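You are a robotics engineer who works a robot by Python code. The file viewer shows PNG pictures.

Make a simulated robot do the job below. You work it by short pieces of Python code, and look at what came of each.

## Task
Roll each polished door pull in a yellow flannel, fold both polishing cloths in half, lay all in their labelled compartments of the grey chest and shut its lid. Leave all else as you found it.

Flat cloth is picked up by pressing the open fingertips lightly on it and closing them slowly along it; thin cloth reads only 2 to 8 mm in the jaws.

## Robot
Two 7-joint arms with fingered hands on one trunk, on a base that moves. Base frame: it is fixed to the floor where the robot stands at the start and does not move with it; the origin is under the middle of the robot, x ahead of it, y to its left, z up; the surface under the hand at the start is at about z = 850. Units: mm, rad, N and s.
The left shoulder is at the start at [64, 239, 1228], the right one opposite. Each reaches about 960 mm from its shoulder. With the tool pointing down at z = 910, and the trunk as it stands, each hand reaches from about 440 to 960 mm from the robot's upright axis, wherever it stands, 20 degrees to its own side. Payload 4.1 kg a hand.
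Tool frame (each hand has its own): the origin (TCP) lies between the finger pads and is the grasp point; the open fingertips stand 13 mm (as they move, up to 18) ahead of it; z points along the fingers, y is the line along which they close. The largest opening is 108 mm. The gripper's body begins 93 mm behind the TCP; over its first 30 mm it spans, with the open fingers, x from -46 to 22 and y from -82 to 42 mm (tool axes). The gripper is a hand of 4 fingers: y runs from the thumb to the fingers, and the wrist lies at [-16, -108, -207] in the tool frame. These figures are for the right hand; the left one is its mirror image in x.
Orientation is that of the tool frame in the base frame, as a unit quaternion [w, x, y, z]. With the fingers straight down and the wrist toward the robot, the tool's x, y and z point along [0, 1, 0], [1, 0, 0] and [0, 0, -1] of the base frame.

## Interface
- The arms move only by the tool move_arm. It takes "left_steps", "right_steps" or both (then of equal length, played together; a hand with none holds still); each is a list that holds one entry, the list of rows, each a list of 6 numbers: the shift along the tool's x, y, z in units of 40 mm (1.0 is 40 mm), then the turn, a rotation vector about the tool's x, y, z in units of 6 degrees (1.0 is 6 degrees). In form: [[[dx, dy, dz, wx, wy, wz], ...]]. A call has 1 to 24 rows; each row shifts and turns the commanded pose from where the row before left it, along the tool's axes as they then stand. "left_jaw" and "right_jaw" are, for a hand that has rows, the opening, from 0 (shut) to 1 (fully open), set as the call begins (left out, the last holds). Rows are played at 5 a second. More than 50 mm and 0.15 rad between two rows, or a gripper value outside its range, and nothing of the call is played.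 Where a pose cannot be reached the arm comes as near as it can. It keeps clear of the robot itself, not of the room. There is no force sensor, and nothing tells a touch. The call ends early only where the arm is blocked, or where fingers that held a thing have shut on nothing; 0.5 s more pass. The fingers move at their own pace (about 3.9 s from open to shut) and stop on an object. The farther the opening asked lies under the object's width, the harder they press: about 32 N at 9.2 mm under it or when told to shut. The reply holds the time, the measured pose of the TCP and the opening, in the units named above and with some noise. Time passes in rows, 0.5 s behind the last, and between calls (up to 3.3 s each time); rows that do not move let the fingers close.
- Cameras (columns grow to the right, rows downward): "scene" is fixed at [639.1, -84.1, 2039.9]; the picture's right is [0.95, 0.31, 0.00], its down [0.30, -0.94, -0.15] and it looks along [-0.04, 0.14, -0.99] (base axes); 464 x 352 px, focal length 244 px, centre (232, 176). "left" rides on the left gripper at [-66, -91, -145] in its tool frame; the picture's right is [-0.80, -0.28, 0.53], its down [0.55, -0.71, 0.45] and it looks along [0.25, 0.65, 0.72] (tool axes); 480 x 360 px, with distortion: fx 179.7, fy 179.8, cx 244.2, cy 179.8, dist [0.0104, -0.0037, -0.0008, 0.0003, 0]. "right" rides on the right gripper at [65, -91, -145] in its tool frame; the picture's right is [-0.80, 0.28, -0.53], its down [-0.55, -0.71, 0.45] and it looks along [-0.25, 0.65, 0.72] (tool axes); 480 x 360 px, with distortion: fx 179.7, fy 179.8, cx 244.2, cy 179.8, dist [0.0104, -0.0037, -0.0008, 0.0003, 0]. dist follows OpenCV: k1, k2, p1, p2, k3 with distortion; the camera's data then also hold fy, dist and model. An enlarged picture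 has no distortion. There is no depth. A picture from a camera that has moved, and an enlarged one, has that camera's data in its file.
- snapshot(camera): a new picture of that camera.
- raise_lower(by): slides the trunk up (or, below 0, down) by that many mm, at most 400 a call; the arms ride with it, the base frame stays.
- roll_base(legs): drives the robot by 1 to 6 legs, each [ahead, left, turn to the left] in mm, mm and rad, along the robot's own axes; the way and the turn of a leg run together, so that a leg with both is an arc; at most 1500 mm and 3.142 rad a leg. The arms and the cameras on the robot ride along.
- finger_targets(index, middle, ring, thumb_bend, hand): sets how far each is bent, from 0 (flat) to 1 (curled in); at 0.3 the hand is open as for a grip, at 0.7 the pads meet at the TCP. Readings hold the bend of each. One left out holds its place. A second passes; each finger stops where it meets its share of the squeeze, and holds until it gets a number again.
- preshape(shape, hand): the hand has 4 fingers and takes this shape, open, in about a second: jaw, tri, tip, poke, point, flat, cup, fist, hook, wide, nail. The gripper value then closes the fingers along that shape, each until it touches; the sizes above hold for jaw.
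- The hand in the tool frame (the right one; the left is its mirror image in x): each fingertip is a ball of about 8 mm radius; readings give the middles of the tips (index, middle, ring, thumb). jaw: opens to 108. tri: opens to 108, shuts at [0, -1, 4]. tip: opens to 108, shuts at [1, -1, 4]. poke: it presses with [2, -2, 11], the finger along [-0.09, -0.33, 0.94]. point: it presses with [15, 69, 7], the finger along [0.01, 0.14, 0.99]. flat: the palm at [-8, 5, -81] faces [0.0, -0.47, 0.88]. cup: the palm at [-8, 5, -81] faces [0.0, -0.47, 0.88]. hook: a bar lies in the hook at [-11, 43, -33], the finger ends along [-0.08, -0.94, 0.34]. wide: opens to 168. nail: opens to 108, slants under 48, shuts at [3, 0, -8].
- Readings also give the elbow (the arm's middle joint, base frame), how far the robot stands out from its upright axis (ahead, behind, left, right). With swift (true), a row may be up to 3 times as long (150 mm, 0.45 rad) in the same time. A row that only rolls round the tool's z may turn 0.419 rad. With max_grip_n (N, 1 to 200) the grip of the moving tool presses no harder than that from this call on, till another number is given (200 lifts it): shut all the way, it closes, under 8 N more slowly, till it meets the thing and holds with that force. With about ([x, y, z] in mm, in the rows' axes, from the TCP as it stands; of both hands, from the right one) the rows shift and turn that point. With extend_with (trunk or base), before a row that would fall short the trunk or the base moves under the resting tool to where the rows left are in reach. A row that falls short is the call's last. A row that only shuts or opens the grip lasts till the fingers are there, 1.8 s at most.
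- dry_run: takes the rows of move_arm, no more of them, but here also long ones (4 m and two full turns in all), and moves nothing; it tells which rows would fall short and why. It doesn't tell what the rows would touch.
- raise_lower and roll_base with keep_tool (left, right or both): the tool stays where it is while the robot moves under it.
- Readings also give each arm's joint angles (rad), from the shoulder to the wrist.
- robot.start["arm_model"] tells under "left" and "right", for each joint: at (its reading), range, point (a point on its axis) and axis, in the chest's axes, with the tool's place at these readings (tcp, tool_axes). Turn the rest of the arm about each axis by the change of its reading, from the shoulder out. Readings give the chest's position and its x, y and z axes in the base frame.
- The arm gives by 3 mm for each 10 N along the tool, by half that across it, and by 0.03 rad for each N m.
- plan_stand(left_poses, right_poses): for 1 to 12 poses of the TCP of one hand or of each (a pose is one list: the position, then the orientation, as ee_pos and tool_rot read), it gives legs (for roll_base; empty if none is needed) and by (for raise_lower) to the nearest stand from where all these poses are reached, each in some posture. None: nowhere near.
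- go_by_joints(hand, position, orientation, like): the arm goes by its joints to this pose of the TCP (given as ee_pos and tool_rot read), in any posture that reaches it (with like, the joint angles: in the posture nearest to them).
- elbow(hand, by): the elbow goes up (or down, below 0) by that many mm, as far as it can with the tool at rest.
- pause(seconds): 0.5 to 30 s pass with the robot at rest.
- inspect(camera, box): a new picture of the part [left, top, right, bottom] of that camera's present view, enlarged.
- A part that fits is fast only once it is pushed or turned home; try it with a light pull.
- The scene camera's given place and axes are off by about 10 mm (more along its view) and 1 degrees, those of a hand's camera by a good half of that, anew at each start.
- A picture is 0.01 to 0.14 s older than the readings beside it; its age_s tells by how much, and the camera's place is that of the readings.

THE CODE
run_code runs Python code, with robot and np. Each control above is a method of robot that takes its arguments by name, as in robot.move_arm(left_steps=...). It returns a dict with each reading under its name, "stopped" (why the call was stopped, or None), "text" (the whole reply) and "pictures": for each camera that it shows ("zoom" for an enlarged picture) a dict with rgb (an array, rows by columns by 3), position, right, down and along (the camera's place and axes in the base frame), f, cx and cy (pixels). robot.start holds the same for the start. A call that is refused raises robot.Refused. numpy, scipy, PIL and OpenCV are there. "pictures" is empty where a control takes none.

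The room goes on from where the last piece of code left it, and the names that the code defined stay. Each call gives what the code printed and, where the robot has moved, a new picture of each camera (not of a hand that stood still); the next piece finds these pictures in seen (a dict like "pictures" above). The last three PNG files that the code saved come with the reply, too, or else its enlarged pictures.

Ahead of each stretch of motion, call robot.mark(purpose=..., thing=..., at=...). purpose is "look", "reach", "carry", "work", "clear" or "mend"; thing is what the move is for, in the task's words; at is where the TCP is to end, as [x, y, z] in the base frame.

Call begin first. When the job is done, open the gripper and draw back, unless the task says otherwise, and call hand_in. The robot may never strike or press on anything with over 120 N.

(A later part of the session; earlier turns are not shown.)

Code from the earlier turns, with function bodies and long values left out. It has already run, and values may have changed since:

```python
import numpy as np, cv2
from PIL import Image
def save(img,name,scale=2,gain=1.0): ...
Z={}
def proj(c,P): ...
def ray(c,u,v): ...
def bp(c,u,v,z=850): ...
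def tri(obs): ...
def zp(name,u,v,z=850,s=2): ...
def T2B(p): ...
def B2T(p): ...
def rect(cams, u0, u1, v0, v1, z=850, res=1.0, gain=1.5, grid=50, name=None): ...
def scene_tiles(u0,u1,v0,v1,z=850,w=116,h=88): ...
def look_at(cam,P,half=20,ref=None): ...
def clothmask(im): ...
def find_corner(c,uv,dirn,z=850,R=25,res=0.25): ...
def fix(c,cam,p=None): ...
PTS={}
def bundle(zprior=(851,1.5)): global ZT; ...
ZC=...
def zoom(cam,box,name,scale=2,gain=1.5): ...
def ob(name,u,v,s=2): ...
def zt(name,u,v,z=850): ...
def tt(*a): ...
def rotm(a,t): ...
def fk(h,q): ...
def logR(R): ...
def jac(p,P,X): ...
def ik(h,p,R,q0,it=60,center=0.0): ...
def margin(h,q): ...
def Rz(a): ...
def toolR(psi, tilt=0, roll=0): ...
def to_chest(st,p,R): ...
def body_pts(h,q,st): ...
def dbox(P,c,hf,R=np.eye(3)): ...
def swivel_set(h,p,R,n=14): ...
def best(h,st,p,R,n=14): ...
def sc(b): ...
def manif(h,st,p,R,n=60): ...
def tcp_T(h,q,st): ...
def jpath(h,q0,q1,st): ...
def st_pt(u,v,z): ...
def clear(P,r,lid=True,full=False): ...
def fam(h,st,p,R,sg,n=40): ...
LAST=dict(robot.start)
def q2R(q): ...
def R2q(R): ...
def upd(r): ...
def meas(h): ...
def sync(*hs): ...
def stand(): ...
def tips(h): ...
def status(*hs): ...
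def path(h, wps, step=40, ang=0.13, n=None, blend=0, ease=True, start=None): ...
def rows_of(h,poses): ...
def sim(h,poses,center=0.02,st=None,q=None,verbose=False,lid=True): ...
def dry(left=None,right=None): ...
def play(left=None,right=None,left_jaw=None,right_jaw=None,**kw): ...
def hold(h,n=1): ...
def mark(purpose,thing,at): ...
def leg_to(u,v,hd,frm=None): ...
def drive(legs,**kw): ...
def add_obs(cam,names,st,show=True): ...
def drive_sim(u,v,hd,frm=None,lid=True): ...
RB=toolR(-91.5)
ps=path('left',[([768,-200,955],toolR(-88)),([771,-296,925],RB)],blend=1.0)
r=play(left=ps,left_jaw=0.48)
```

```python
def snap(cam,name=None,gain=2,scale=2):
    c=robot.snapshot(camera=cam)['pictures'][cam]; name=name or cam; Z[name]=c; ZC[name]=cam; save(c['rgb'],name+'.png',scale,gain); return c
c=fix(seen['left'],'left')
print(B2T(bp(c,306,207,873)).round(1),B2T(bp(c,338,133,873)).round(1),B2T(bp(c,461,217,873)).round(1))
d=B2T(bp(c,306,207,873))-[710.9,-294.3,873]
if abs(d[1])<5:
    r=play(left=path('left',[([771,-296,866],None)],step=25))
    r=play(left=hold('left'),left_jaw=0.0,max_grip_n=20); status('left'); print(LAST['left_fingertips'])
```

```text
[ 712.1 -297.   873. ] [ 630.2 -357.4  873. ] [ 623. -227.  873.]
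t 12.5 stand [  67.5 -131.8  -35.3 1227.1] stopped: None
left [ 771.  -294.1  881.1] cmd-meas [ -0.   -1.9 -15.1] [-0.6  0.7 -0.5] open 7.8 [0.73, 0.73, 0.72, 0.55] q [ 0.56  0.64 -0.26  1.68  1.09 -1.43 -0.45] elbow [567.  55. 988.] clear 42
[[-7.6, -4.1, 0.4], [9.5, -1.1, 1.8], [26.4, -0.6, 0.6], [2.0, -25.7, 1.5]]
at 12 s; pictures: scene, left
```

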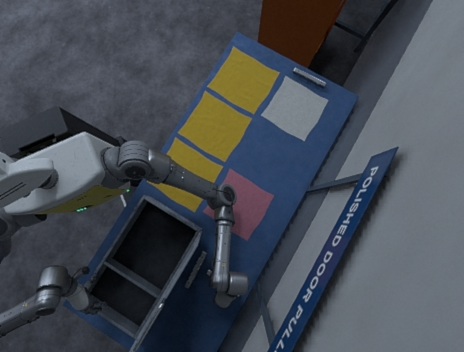

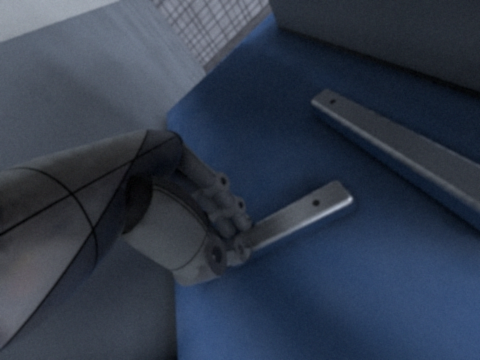

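```python
print(LAST['text']); print(tips('left').round(1))
zoom('left',[180,160,330,300],'l2',gain=3)
zoom('scene',[180,240,270,320],'s2',gain=2.5)
c=fix(seen['left'],'left')
print(B2T(bp(c,316,203,873)).round(1),B2T(bp(c,332,102,873)).round(1))
```

```text
t: 12.5
left_ee_pos: [685.9, -458.8, 881.1]
left_tool_rot: [-0.005, 0.993, -0.121, 0.007]
left_opening: 7.8
left_shape: jaw
left_bend: [0.73, 0.73, 0.72, 0.55]
left_fingertips: [[-7.6, -4.1, 0.4], [9.5, -1.1, 1.8], [26.4, -0.6, 0.6], [2.0, -25.7, 1.5]]
left_joint angles: [0.559, 0.644, -0.264, 1.682, 1.094, -1.426, -0.45]
left_elbow: [565.0, -73.0, 988.0]
right_ee_pos: [201.1, -584.4, 990.7]
right_tool_rot: [-0.001, 0.956, 0.293, 0.001]
right_opening: 107.9
right_shape: jaw
right_bend: [0.3, 0.3, 0.3, 0.3]
right_fingertips: [[9.3, 61.1, 4.3], [-10.3, 62.2, 4.5], [-27.6, 62.4, 0.1], [-7.1, -60.8, 2.2]]
right_joint angles: [1.129, 1.07, -1.009, 2.473, -2.239, 1.747, -1.489]
right_elbow: [-98.0, -749.0, 1207.0]
left joints allow a turn about the tool's z of: [2.793, -4.014]
trunk travel left (down, up): [-733.0, 207.0]
robot x, y, heading: [40.8, -141.5, -0.839]
stands out: [730.0, 290.0, 520.0, 580.0]
chest position: [36.4, -143.6, 1227.1]
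chest axes: [[0.6668, -0.7453, -0.0001], [0.7453, 0.6668, 0.0003], [-0.0002, -0.0003, 1.0]]
[[ 763.5 -289.9  880.7]
 [ 780.6 -293.1  879.4]
 [ 797.4 -293.9  880.8]
 [ 773.5 -268.4  879.9]]
[ 702.7 -272.4  873. ] [ 629.9 -356.8  873. ]
at 12 s; pictures: l2.png, s2.png
```

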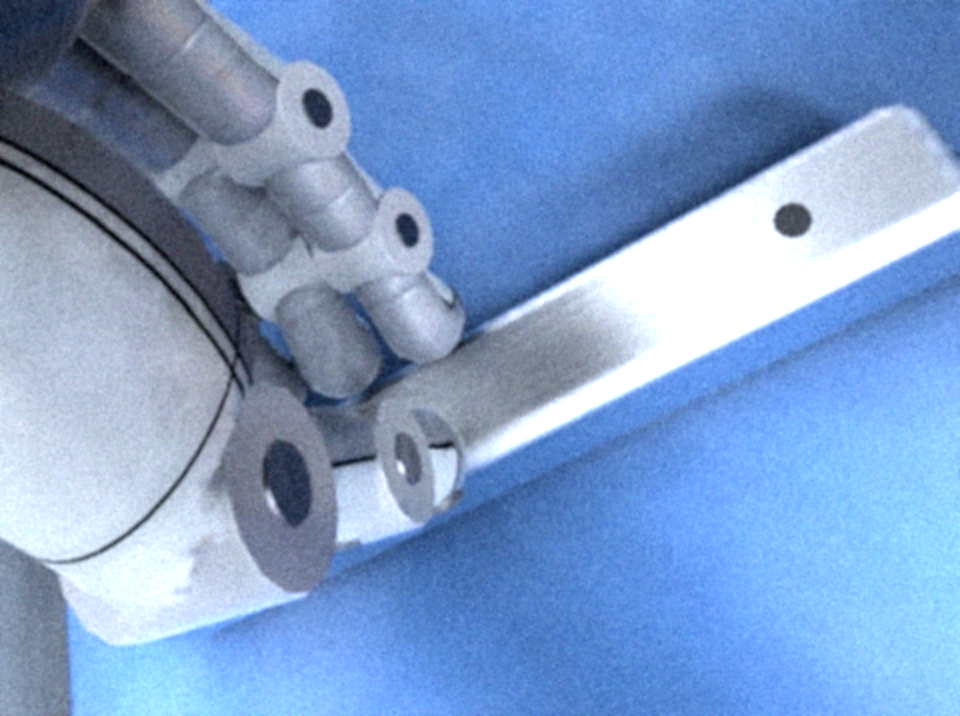

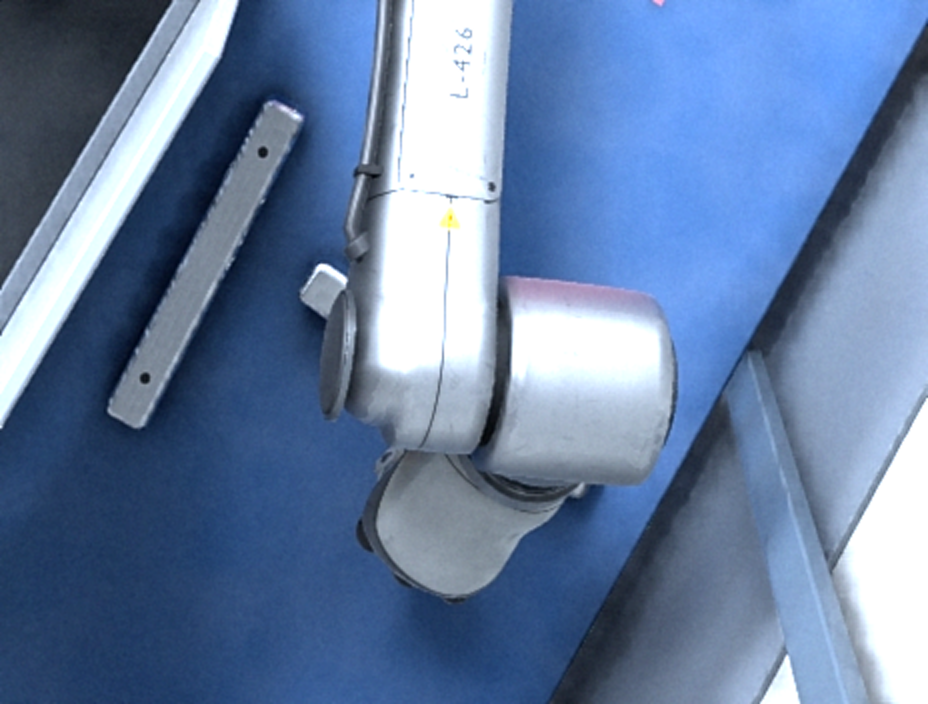

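```python
print(robot.dry_run(left_steps=[[[0,0,0,0,0,0]]])['text'])
print(robot.dry_run(left_steps=[[[0,0,0.4,0,0,0]]])['text'])
print([T2B(t).round() for t in tips('left')])
print(rows_of('left',path('left',[([771,-296,866],None)],step=25,start=(np.array([771,-296,925.]),RB))))
zoom('scene',[205,255,255,295],'s2',gain=2.5)
print(zt('s2',*((proj(fix(Z['s2'],'scene'),T2B([690,-280,873]))*2)),873))
zoom('left',[280,60,480,260],'l2',gain=2.5);
```

```text
every row is in reach
left fingertips at the last pose, as now bent (base frame): [[678.0, -454.0, 867.0], [695.0, -462.0, 866.0], [711.0, -467.0, 868.0], [693.0, -436.0, 866.0]]
every row is in reach
left fingertips at the last pose, as now bent (base frame): [[678.0, -454.0, 851.0], [695.0, -462.0, 850.0], [711.0, -467.0, 852.0], [693.0, -436.0, 850.0]]
[array([ 680., -453.,  881.]), array([ 695., -460.,  879.]), array([ 712., -465.,  881.]), array([ 694., -434.,  880.])]
[[0.0, 0.0, -1.229166666666666, 0.0, 0.0, -3.312510138684282e-17], [0.0, 0.0, 0.4916666666666658, 0.0, 0.0, 0.0], [0.0, 0.0, 0.4916666666666658, 0.0, 0.0, 0.0], [0.0, 0.0, 0.24583333333333432, 0.0, 0.0, 0.0]]
[ 689.8 -280.   873. ]
at 12 s; pictures: scene, s2.png, l2.png
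```

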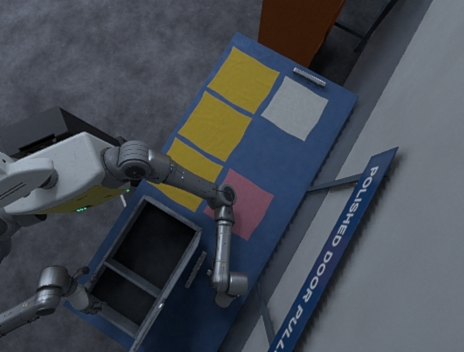

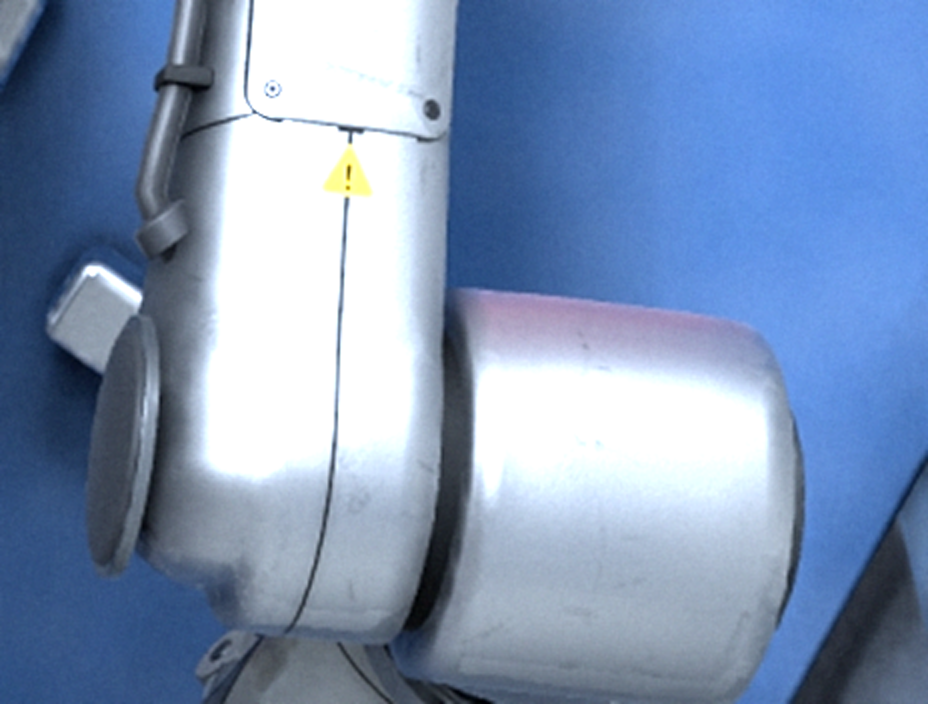

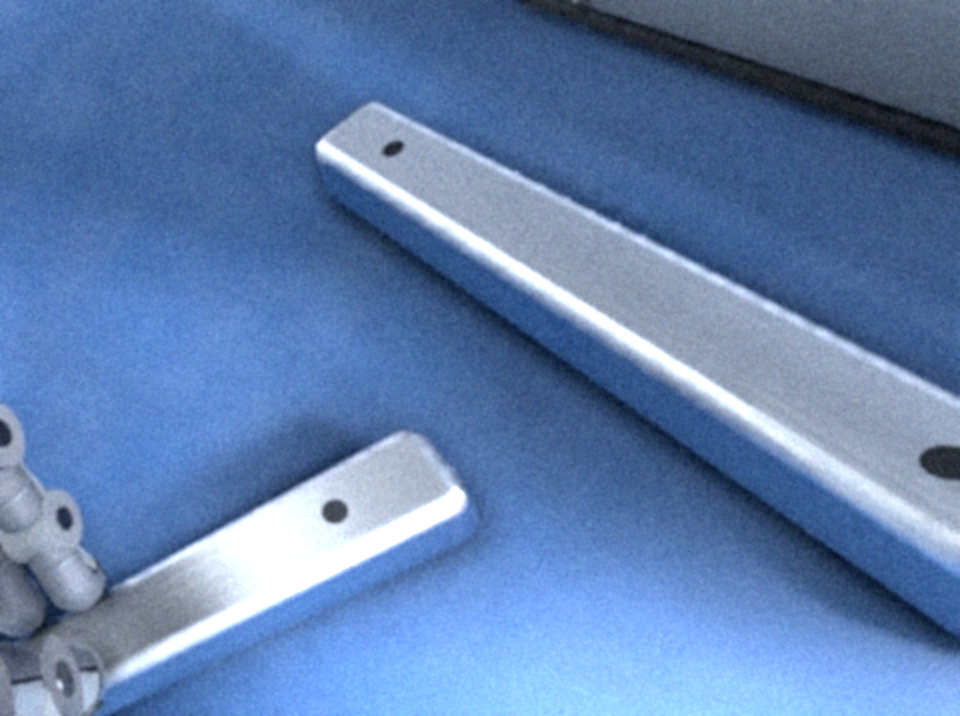

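```python
LOG=[]
_upd=upd
def upd(r):
    LOG.append({k:v for k,v in r.items() if k!='pictures'}); return _upd(r)
def overlay(name,P,rad=None):
    c=fix(Z[name],ZC[name]); im=np.array(Image.open(name+'.png')); s=im.shape[1]/c['rgb'].shape[1]
    for p in P:
        pb=T2B(p); q=(proj(c,pb)+0.5)*s-0.5; r=3 if rad is None else rad*c['f']*s/((pb-c['position'])@c['along'])
        cv2.circle(im,(int(q[0]),int(q[1])),int(r),(255,0,0),1)
    Image.fromarray(im).save(name+'.png')
print('bar hole',zt('l2',335,511,873),'end',zt('l2',403,434,872),zt('l2',462,495,872),'edge',zt('l2',105,590,872),zt('l2',110,680,872), 'scene end',zt('s2',92,264,872),zt('s2',50,320,872))
zoom('left',[180,160,330,300],'l3',gain=2.5); overlay('l3',tips('left'),8)
mark('mend','polished door pull',[768,-280,888])
r=play(left=path('left',[([771,-295,886],None)],n=1))
print(LAST['left_opening'],LAST['left_fingertips'],meas('left')[0])
r=play(left=path('left',[([769,-284,890],None)],n=1)*1+[(np.array([769,-284,890.]),RB)]*3,left_jaw=0.5); status('left'); print(LAST['left_fingertips'])
zoom('left',[180,120,400,300],'l2',gain=2.5);
```

```text
bar hole [ 702.5 -272.7  873. ] end [ 679.9 -280.5  872. ] [ 679.3 -261.5  872. ] edge [ 763.5 -288.   872. ] [ 771.1 -266.1  872. ] scene end [ 680.1 -258.   872. ] [ 677.9 -275.6  872. ]
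4.6 [[-6.3, -6.6, -0.5], [9.7, 6.8, 6.0], [26.4, -0.6, 0.6], [0.3, -17.3, 0.7]] [ 769.87444077 -295.38049268  886.6       ]
t 14.4 stand [  71.4 -133.8  -35.3 1227.1] stopped: None
left [ 767.7 -283.9  892. ] cmd-meas [ 1.3 -0.1 -2. ] [ 0.1  0.1 -0.3] open 53.5 [0.5, 0.5, 0.5, 0.5] q [ 0.54  0.66 -0.22  1.74  1.12 -1.46 -0.44] elbow [565.  66. 987.] clear 45
[[-7.8, 35.5, 3.4], [10.1, 33.9, 4.0], [28.0, 35.1, 0.8], [3.1, -34.4, 3.2]]
at 14 s; pictures: scene, left, l3.png, l2.png
```

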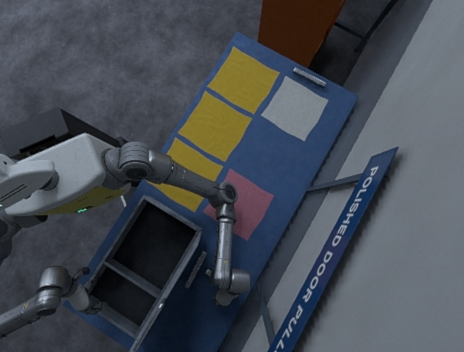

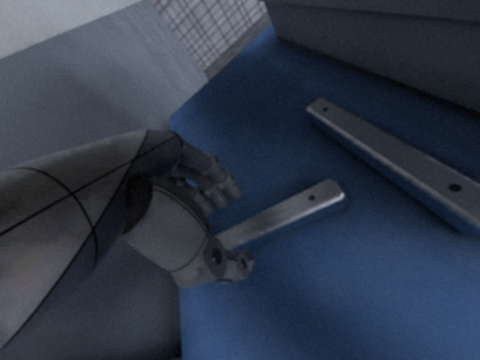

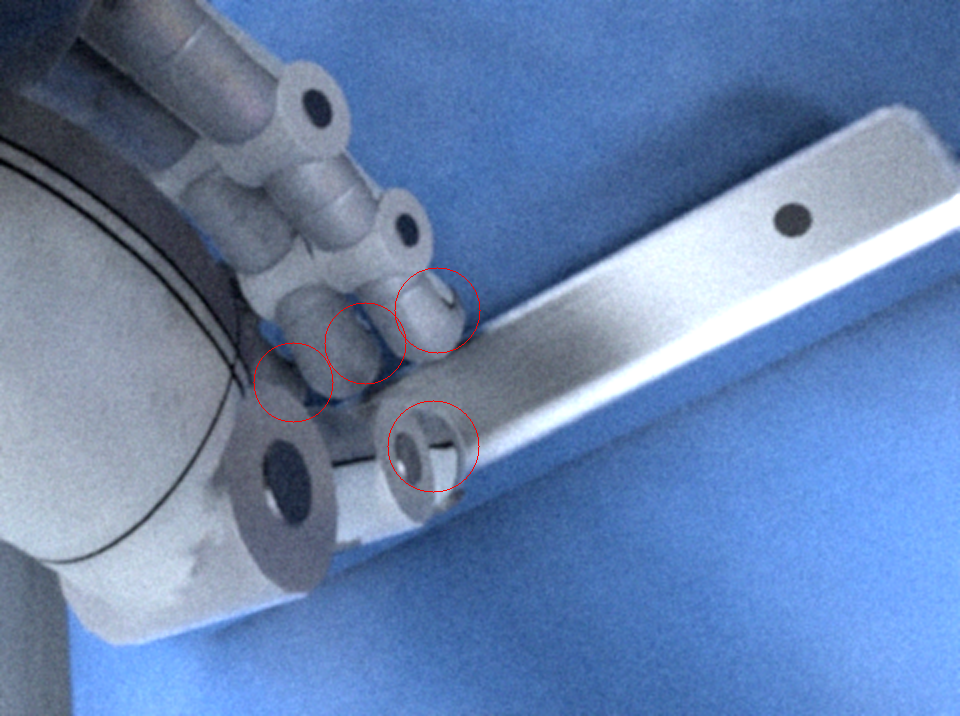

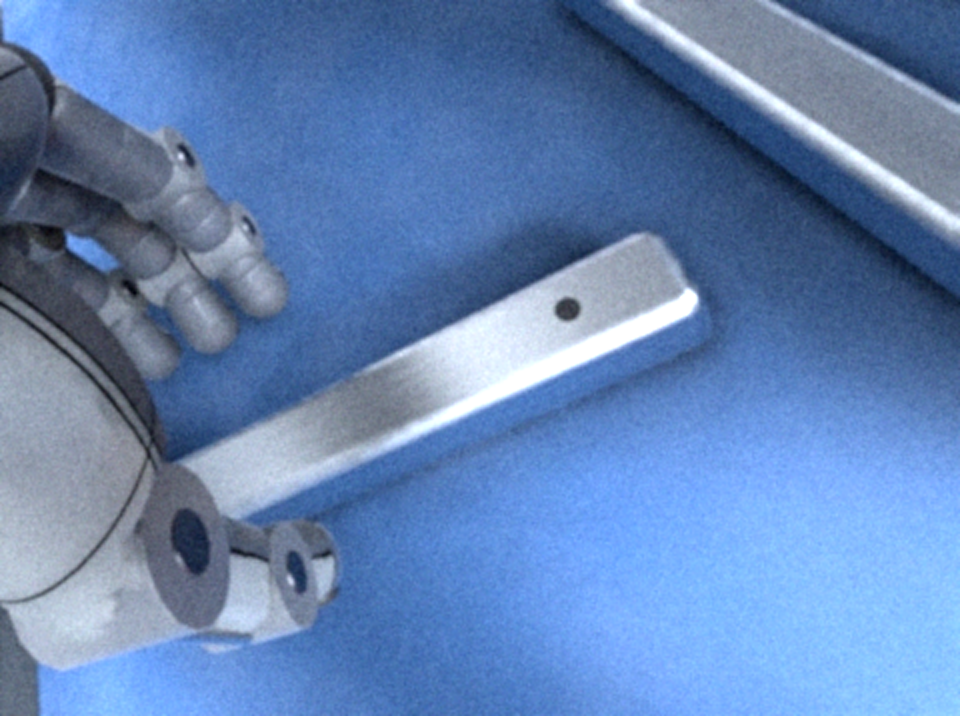

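```python
print(zt('l2',567,309,873),zt('l2',648,235,872),zt('l2',695,292,872),zt('l2',170,466,872),zt('l2',235,515,872))
RB=toolR(-94)
mark('reach','polished door pull',[763,-275,867])
r=play(left=path('left',[([763,-275,884],RB),([763,-275,867],RB)],n=3,blend=0.2)); status('left'); print(LAST['left_fingertips'],tips('left').round(1))
zoom('left',[180,120,400,300],'l2',gain=2.5); overlay('l2',tips('left'),8)
```

```text
[ 699.5 -274.   873. ] [ 675.1 -279.5  872. ] [ 675.9 -262.2  872. ] [ 816.3 -298.5  872. ] [ 799.4 -274.6  872. ]
t 15.4 stand [  71.4 -133.9  -35.3 1227.1] stopped: None
left [ 762.3 -274.8  868.7] cmd-meas [ 0.7 -0.2 -1.7] [0. 0. 0.] open 53.8 [0.5, 0.5, 0.5, 0.5] q [ 0.5   0.66 -0.23  1.72  1.15 -1.44 -0.52] elbow [557.  74. 980.] clear 47
[[-7.8, 35.5, 3.4], [10.1, 33.9, 4.0], [28.0, 35.1, 0.8], [3.1, -34.4, 3.2]] [[ 752.  -309.6  865.3]
 [ 770.  -309.3  864.7]
 [ 787.8 -311.7  867.9]
 [ 767.8 -240.7  865.5]]
at 15 s; pictures: scene, left, l2.png
```

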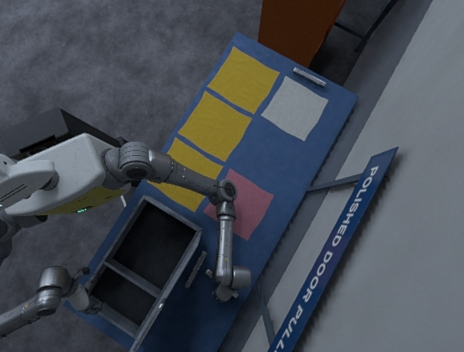

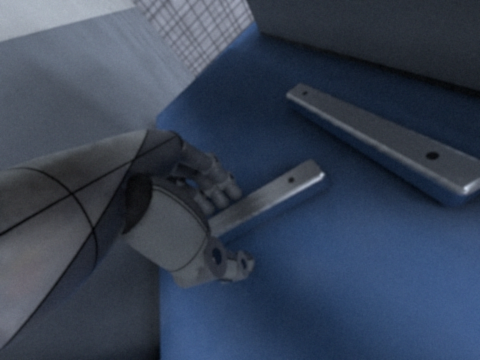

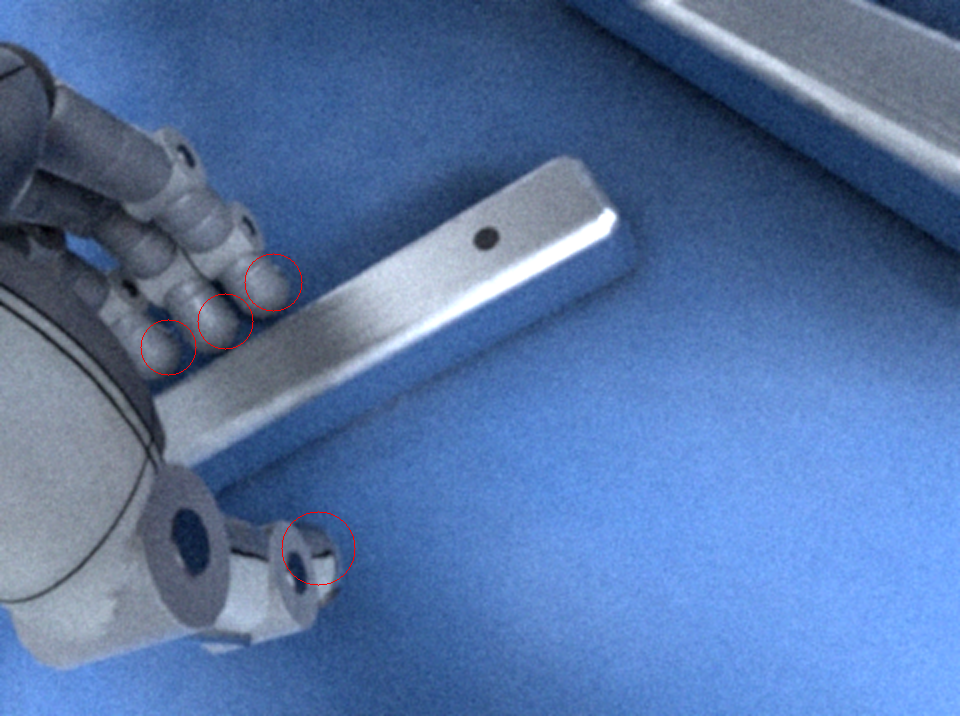

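```python
r=play(left=hold('left'),left_jaw=0.16); status('left'); print(LAST['left_fingertips'],tips('left').round(1))
zoom('left',[180,120,400,300],'l2',gain=2.5); overlay('l2',tips('left'),8)
```

```text
t 16.9 stand [  71.5 -133.9  -35.3 1227.1] stopped: None
left [ 762.3 -274.5  868.3] cmd-meas [ 0.7 -0.5 -1.3] [0.  0.  0.1] open 22.1 [0.63, 0.62, 0.62, 0.62] q [ 0.5   0.66 -0.23  1.72  1.15 -1.44 -0.52] elbow [557.  74. 980.] clear 47
[[-7.7, 18.4, 3.7], [10.6, 18.0, 4.3], [28.0, 18.7, -0.6], [0.4, -17.0, 2.1]] [[ 753.3 -292.3  864.6]
 [ 771.6 -293.3  864. ]
 [ 788.9 -295.2  868.9]
 [ 764.  -257.6  866.2]]
at 17 s; pictures: scene, left, l2.png
```

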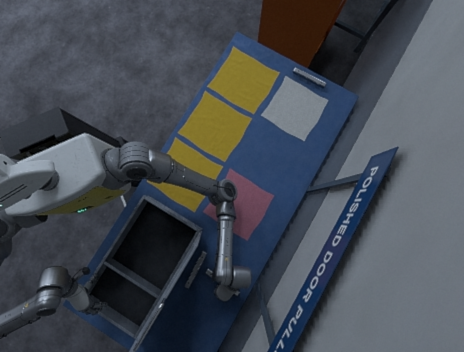

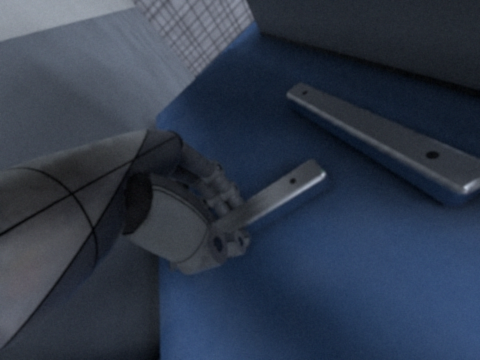

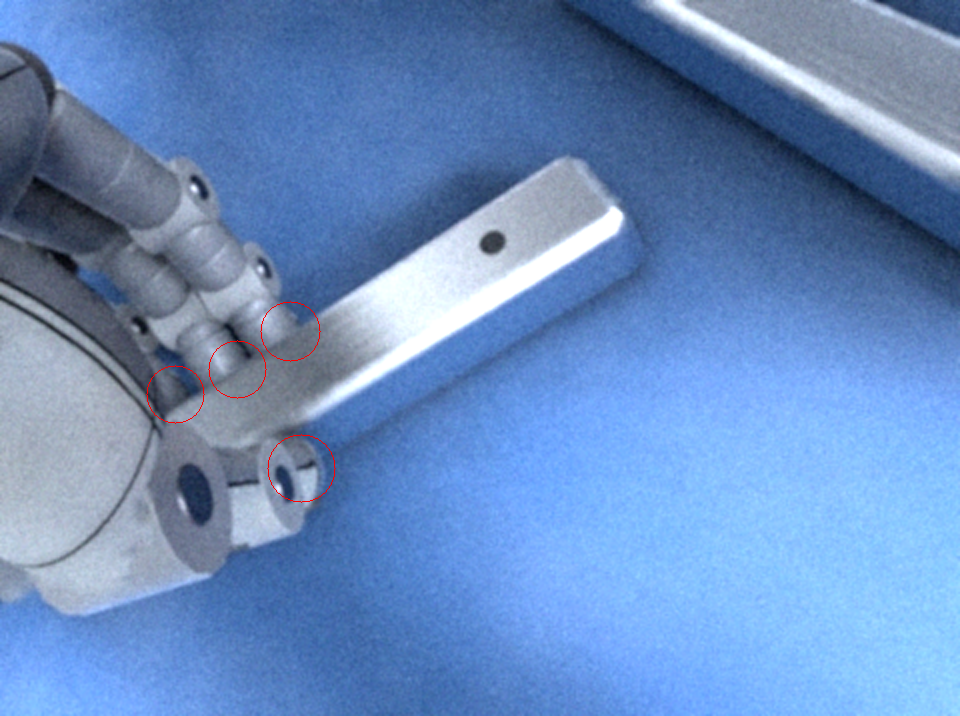

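```python
mark('carry','polished door pull',[763,-265,915])
r=play(left=path('left',[([763,-275,880],RB),([763,-265,915],RB)],n=4,blend=0.3)); status('left'); print(LAST['left_fingertips'])
zoom('left',[180,120,400,300],'l2',gain=2.5);
```

```text
t 18.2 stand [  71.7 -133.9  -35.3 1227.1] stopped: None
left [ 762.5 -264.5  916.7] cmd-meas [ 0.5 -0.5 -1.7] [0. 0. 0.] open 22.3 [0.63, 0.62, 0.63, 0.62] q [ 0.53  0.71 -0.19  1.79  1.2  -1.5  -0.45] elbow [570.  82. 998.] clear 53
[[-8.5, 18.3, 4.2], [10.6, 18.0, 4.3], [27.0, 18.7, -0.2], [0.4, -17.0, 2.1]]
at 18 s; pictures: scene, left, l2.png
```

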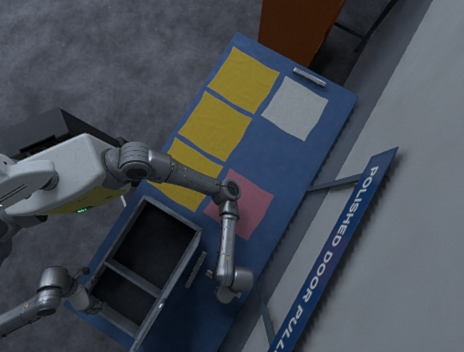

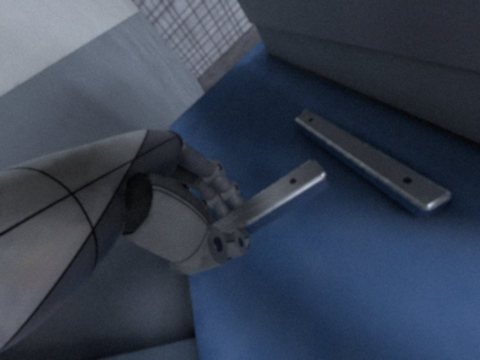

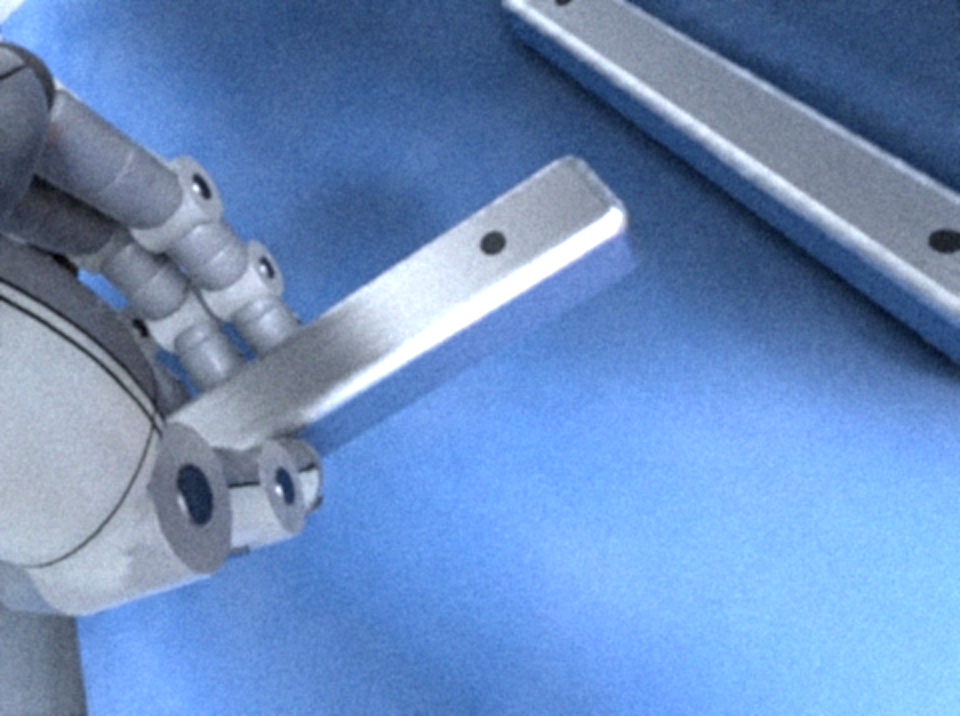

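```python
ps=path('left',[([750,-140,950],toolR(-80)),([715,10,960],toolR(-50))],blend=1,step=38)
q=sim('left',ps,center=0)
mark('carry','polished door pull',[314,66,868])
r=play(left=ps); status('left')
s2=drive_sim(-280,66,0)
r=drive([leg_to(-280,66,0)]); status()
snap('right');snap('left');
```

```text
left sim rows 9 err 0.0 min clear 58.0 min margin 0.22 q end [-0.14  0.87  0.42  2.3   1.08 -1.52  0.07]
t 21.2 stand [  71.  -132.5  -35.3 1226.7] stopped: None
left [713.8  10.1 961.4] cmd-meas [ 1.2 -0.1 -1.4] [-0.2 -0.1  0. ] open 21.4 [0.63, 0.63, 0.63, 0.62] q [-0.13  0.85  0.43  2.31  1.07 -1.56  0.08] elbow [422. 275. 984.] clear 57
[57, 192, [711.0, 10.0], [327.0, -525.0]]
[57, 192, [630.0, 144.0], [314.0, -434.0]]
[57, 193, [532.0, 267.0], [290.0, -345.0]]
[106, 200, [420.0, 377.0], [255.0, -260.0]]
[195, 220, [296.0, 472.0], [210.0, -180.0]]
[251, 249, [161.0, 552.0], [155.0, -106.0]]
t 24.4 stand [-272.5   69.5   -2.5 1226.7] stopped: None
left [190.3 537.6 961.2] cmd-meas [0. 0. 0.] [0. 0. 0.] open 20.8 [0.63, 0.63, 0.63, 0.62] q [-0.13  0.85  0.44  2.31  1.08 -1.55  0.07] elbow [-199.  602.  984.] clear 244
right [ 156.7 -120.6  989.9] cmd-meas [0. 0. 0.] [0. 0. 0.] open 107.9 [0.3, 0.3, 0.3, 0.3] q [ 1.13  1.07 -1.01  2.48 -2.24  1.75 -1.49] elbow [  63. -451. 1207.] clear 249
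at 24 s; pictures: scene, right, left, right.png, left.png
```

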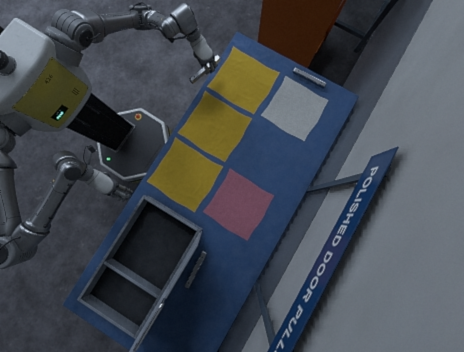

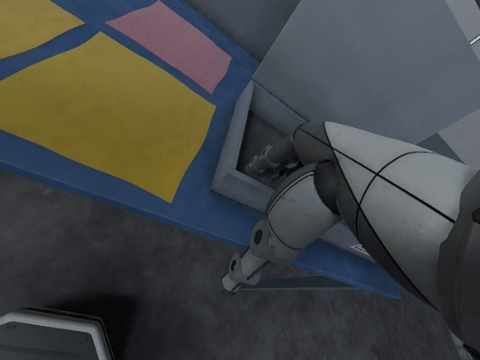

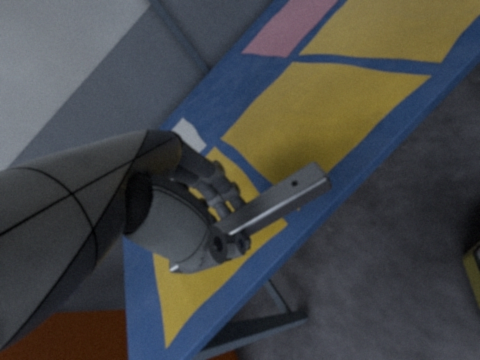

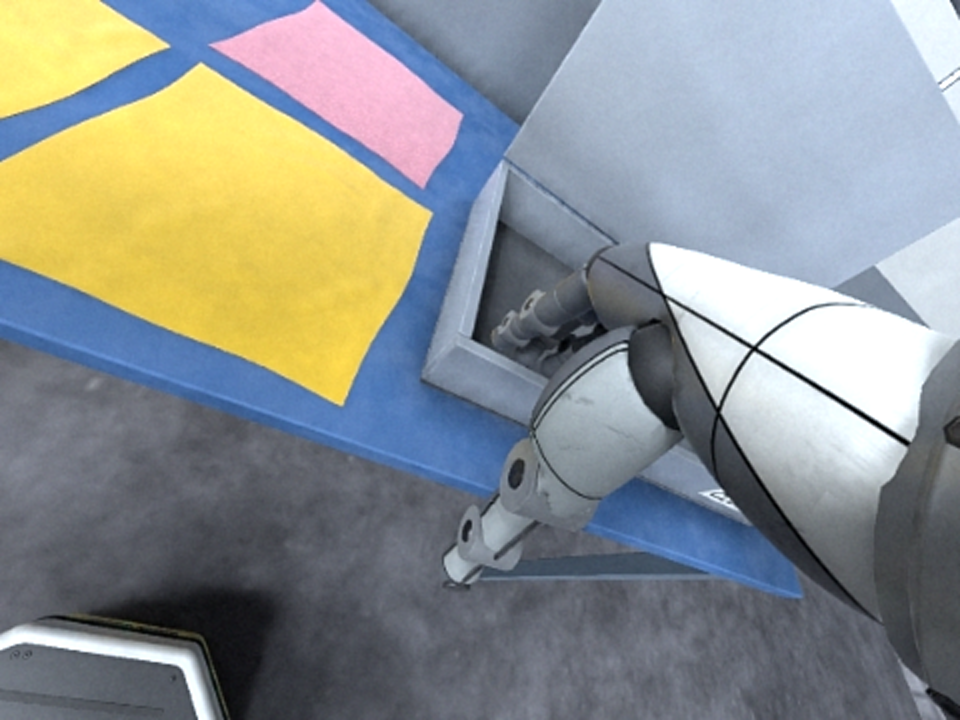

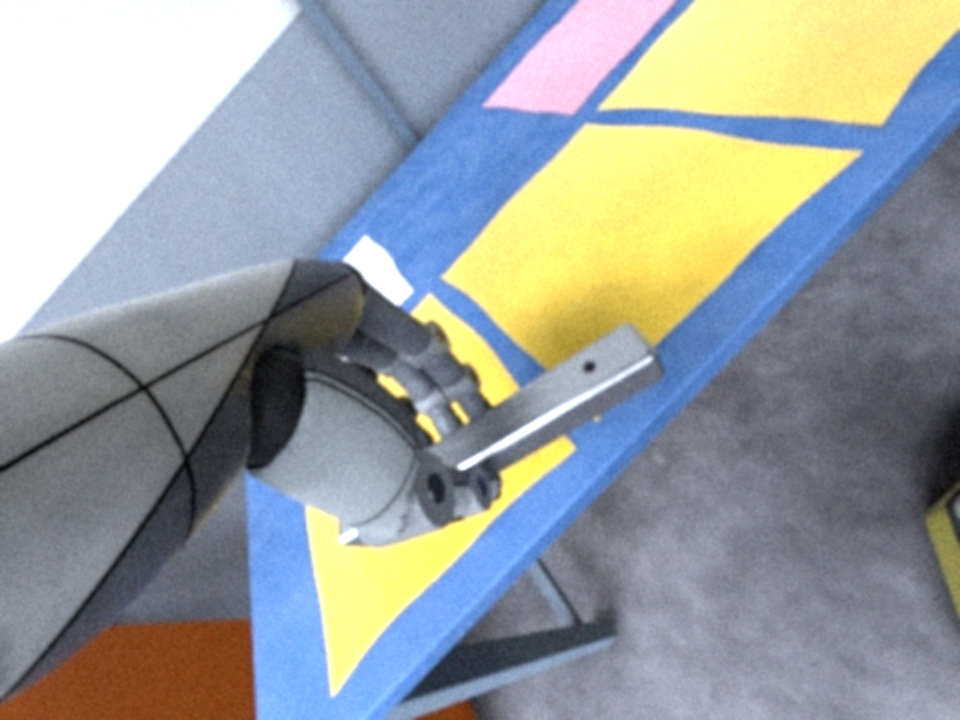

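```python
add_obs('right',['F11','F12','F13','F23','P0','P1','P2','P3'],3)
add_obs('left',['F10','F12','F20','F21','F22','F23','F30','F31','P0','P2'],3)
s=bundle(); S=fix(robot.start['pictures']['scene'],'scene')
for n in PTS: print(n,B2T(PTS[n]).round(1),end='; ')
print(LAST['left_fingertips'])
zoom('left',[180,120,400,300],'l2',gain=2)
zoom('right',[330,220,400,280],'r2',gain=2)
zoom('scene',[170,30,240,100],'s2',gain=2);
```

```text
right F11 [1.6 0.6]
right F12 [1.2 0.1]
right F13 [0.4 0.6]
right F23 [0.9 0.3]
right P0 [ 0.1 -0.3]
right P1 [-1.1  0.8]
right P3 [-1.2  1. ]
left F10 [1.3 1.4]
left F12 [0.  2.5]
skip F20 [214.69531273 501.18432667]
left F21 [1.4 0.4]
left F22 [5.4 1.2]
left F23 [0.4 2.3]
left F30 [1.5 3.8]
left F31 [1.6 1.1]
left P0 [-1.   2.9]
left P2 [3.  0.8]
scene [-3.   9.2  5.6] [-1.17 -0.98  0.6 ]
right [-1.4  1.8  0. ] [-0.39  0.24  0.17]
left [ 4.5 -2.9  6. ] [ 0.89  0.64 -0.07]
z 851.3649910732482 rms 0.4654621664615194
F10 [204.1 199.5 851.4]; F11 [199.2 -62.1 851.4]; F12 [486.8 189.6 851.4]; F13 [481.5 -71.3 851.4]; F20 [206.4 483.7 851.4]; F21 [200.9 222.7 851.4]; F22 [489.5 474.  851.4]; F23 [483.5 213.2 851.4]; F30 [208.  768.8 851.4]; F31 [203.4 508.  851.4]; F32 [491.1 759.3 851.4]; F33 [485.7 498.3 851.4]; P0 [519.9 199.8 851.4]; P1 [514.  -49.1 851.4]; P2 [772.6 191.1 851.4]; P3 [766.2 -57.9 851.4]; Wt0 [524.1 759.6 851.4]; Wt1 [518.1 511.1 851.4]; Wt2 [775.5 750.8 851.4]; Wt3 [770.1 502.3 851.4]; [[-9.2, 17.5, 3.9], [9.7, 16.5, 4.4], [27.3, 18.2, -0.3], [1.3, -18.6, 2.2]]
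at 24 s; pictures: l2.png, r2.png, s2.png
```

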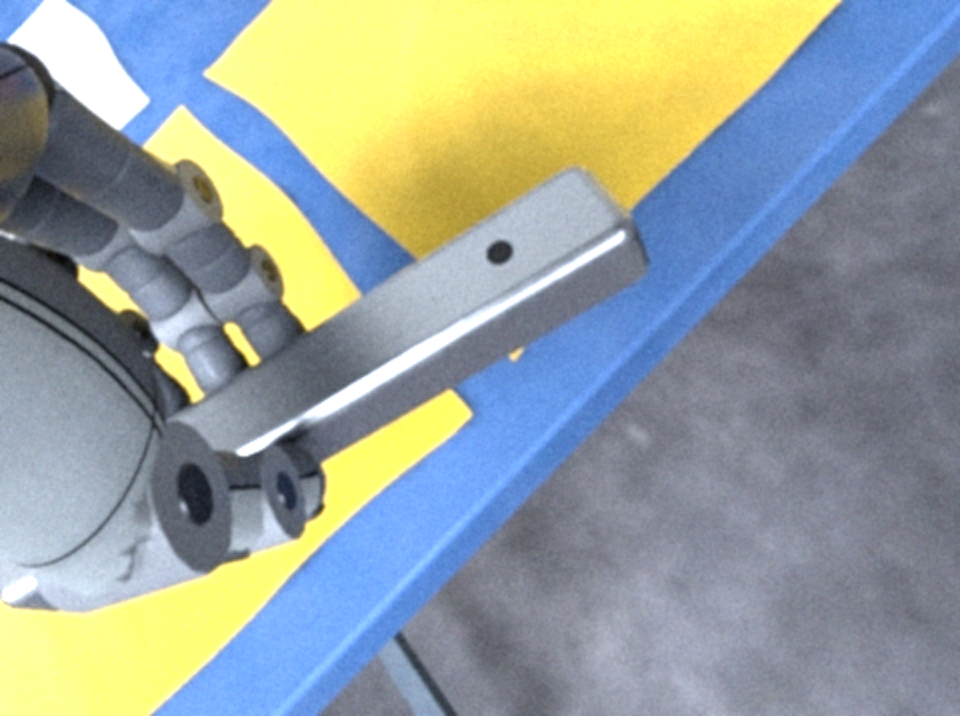

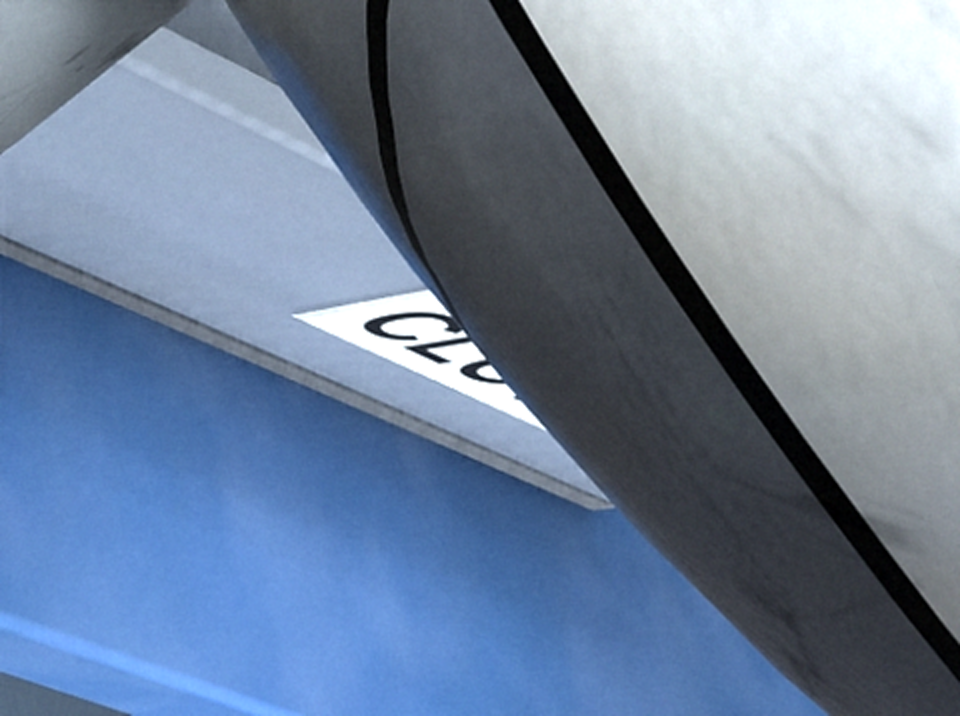

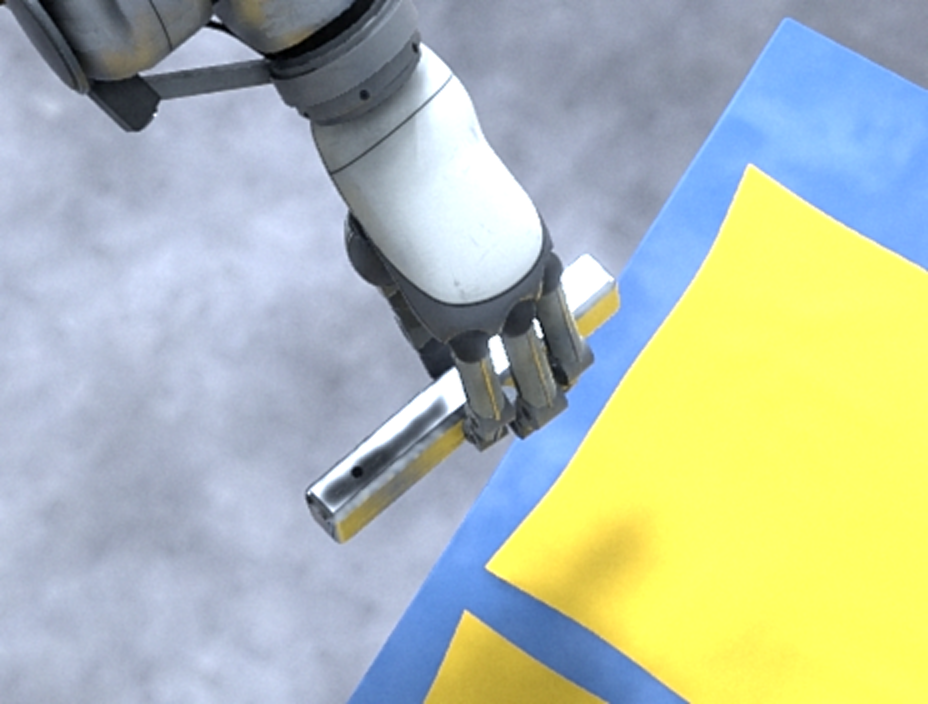

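```python
RF=toolR(-1.6)
ps=path('left',[([300,250,945],toolR(-15)),([314,70,905],RF),([314,62,885],RF)],blend=1,step=40)
ps+=path('left',[([314,62,868.5],RF)],n=2,start=ps[-1])
q=sim('left',ps,center=0); dry(left=ps)
mark('carry','polished door pull',[314,62,868.5])
r=play(left=ps); status('left'); print(LAST['left_fingertips'])
zoom('left',[180,120,400,300],'l2',gain=1.8);
```

```text
left sim rows 16 err 0.0 min clear 72.0 min margin 0.12 q end [ 0.55  0.19 -0.8   1.89  0.01 -1.73  0.98]
every row is in reach
left fingertips at the last pose, as now bent (base frame): [[334.0, -22.0, 865.0], [339.0, -4.0, 865.0], [344.0, 14.0, 869.0], [303.0, -4.0, 866.0]]
t 28.8 stand [-271.9   67.3   -2.5 1226.2] stopped: None
left [313.7  62.2 869.7] cmd-meas [ 0.3 -0.2 -1.2] [-0.   0.2  0. ] open 19.7 [0.63, 0.63, 0.63, 0.62] q [ 0.58  0.23 -0.84  1.92  0.04 -1.74  1.03] elbow [ 43. 337. 922.] clear 72
[[-9.2, 17.5, 3.9], [9.7, 16.5, 4.4], [27.3, 18.2, -0.3], [1.3, -18.6, 2.2]]
at 29 s; pictures: scene, left, l2.png
```

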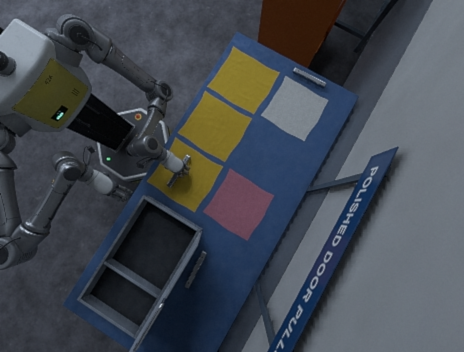

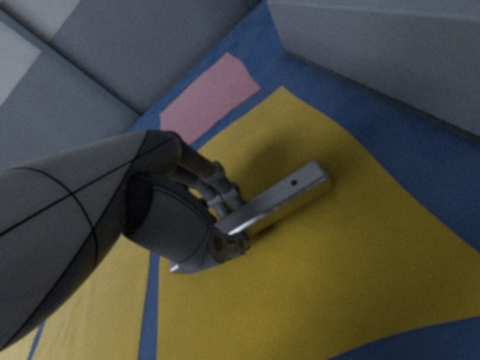

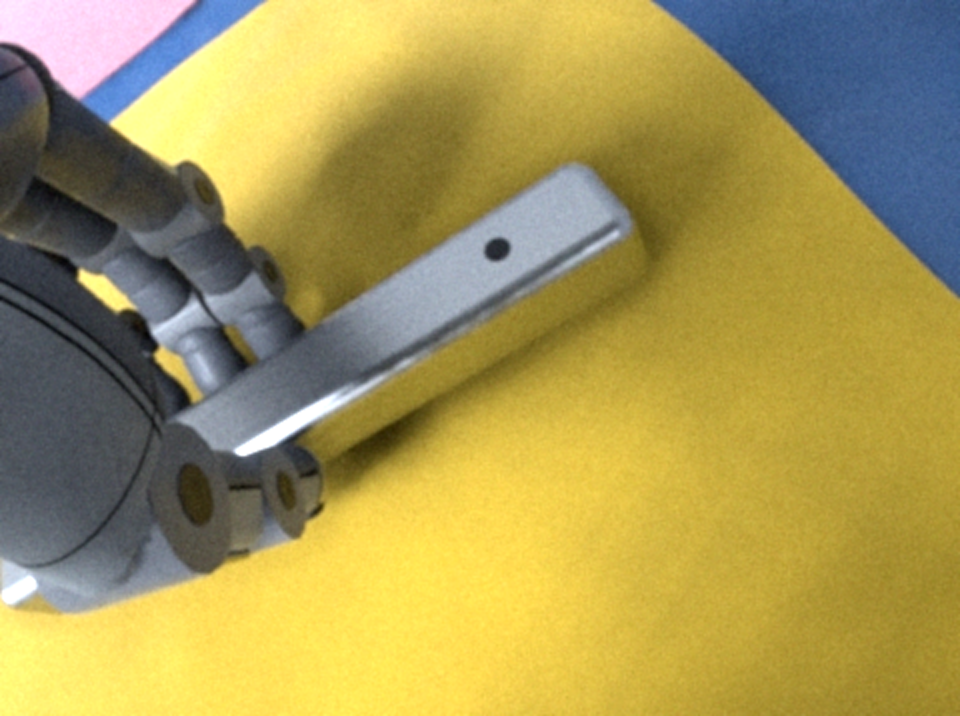

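```python
mark('clear','polished door pull',[310,70,900])
r=play(left=hold('left'),left_jaw=0.34)
RP=toolR(-1.5,-2)
pl=path('left',[([314,62,900],RF),([240,165,900],RP),([236,165,878],RP)],blend=0.6,n=7,step=35)
pr=path('right',[([205,-40,950],RP),([232,-29,900],RP),([232,-29,878],RP)],blend=0.6,n=7)
sim('left',pl,center=0); sim('right',pr,center=0); dry(pl,pr)
mark('reach','yellow flannel',[236,165,860])
r=play(left=pl,right=pr,right_jaw=0.34); status(); print(tips('left').round(1),tips('right').round(1))
snap('right');snap('left',gain=1.8);
```

```text
left sim rows 7 err 0.001 min clear 75.0 min margin 0.16 q end [ 0.35  0.44 -0.8   2.29 -0.   -1.79  0.99]
right sim rows 7 err 0.0 min clear 129.0 min margin 0.07 q end [ 1.06  0.76 -1.21  2.14 -2.58  1.56 -1.63]
every row is in reach
left fingertips at the last pose, as now bent (base frame): [[290.0, 94.0, 875.0], [295.0, 112.0, 875.0], [299.0, 129.0, 880.0], [241.0, 117.0, 875.0]]
right fingertips at the last pose, as now bent (base frame): [[280.0, -87.0, 877.0], [276.0, -106.0, 877.0], [271.0, -123.0, 881.0], [157.0, -72.0, 875.0]]
t 32.8 stand [-272.1   68.4   -2.5 1227.2] stopped: None
left [236.2 165.5 878.8] cmd-meas [-0.2 -0.5 -0.8] [-0.  0. -0.] open 35.9 [0.56, 0.56, 0.57, 0.56] q [ 0.35  0.43 -0.8   2.3  -0.01 -1.8   0.98] elbow [-32. 427. 900.] clear 125
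right [230.7 -29.8 879. ] cmd-meas [ 1.3  0.8 -1. ] [ 0.1 -0.  -0. ] open 35.7 [0.56, 0.56, 0.56, 0.57] q [ 1.07  0.78 -1.22  2.15 -2.57  1.56 -1.61] elbow [ 109. -374. 1129.] clear 133
[[261.6 155.7 874.2]
 [263.1 175.5 875. ]
 [262.7 193.1 880. ]
 [208.6 167.5 875.3]] [[256.8 -22.8 875.1]
 [256.3 -40.2 874.7]
 [257.  -57.1 880.2]
 [203.8 -31.5 875. ]]
at 33 s; pictures: scene, right, left, right.png, left.png
```

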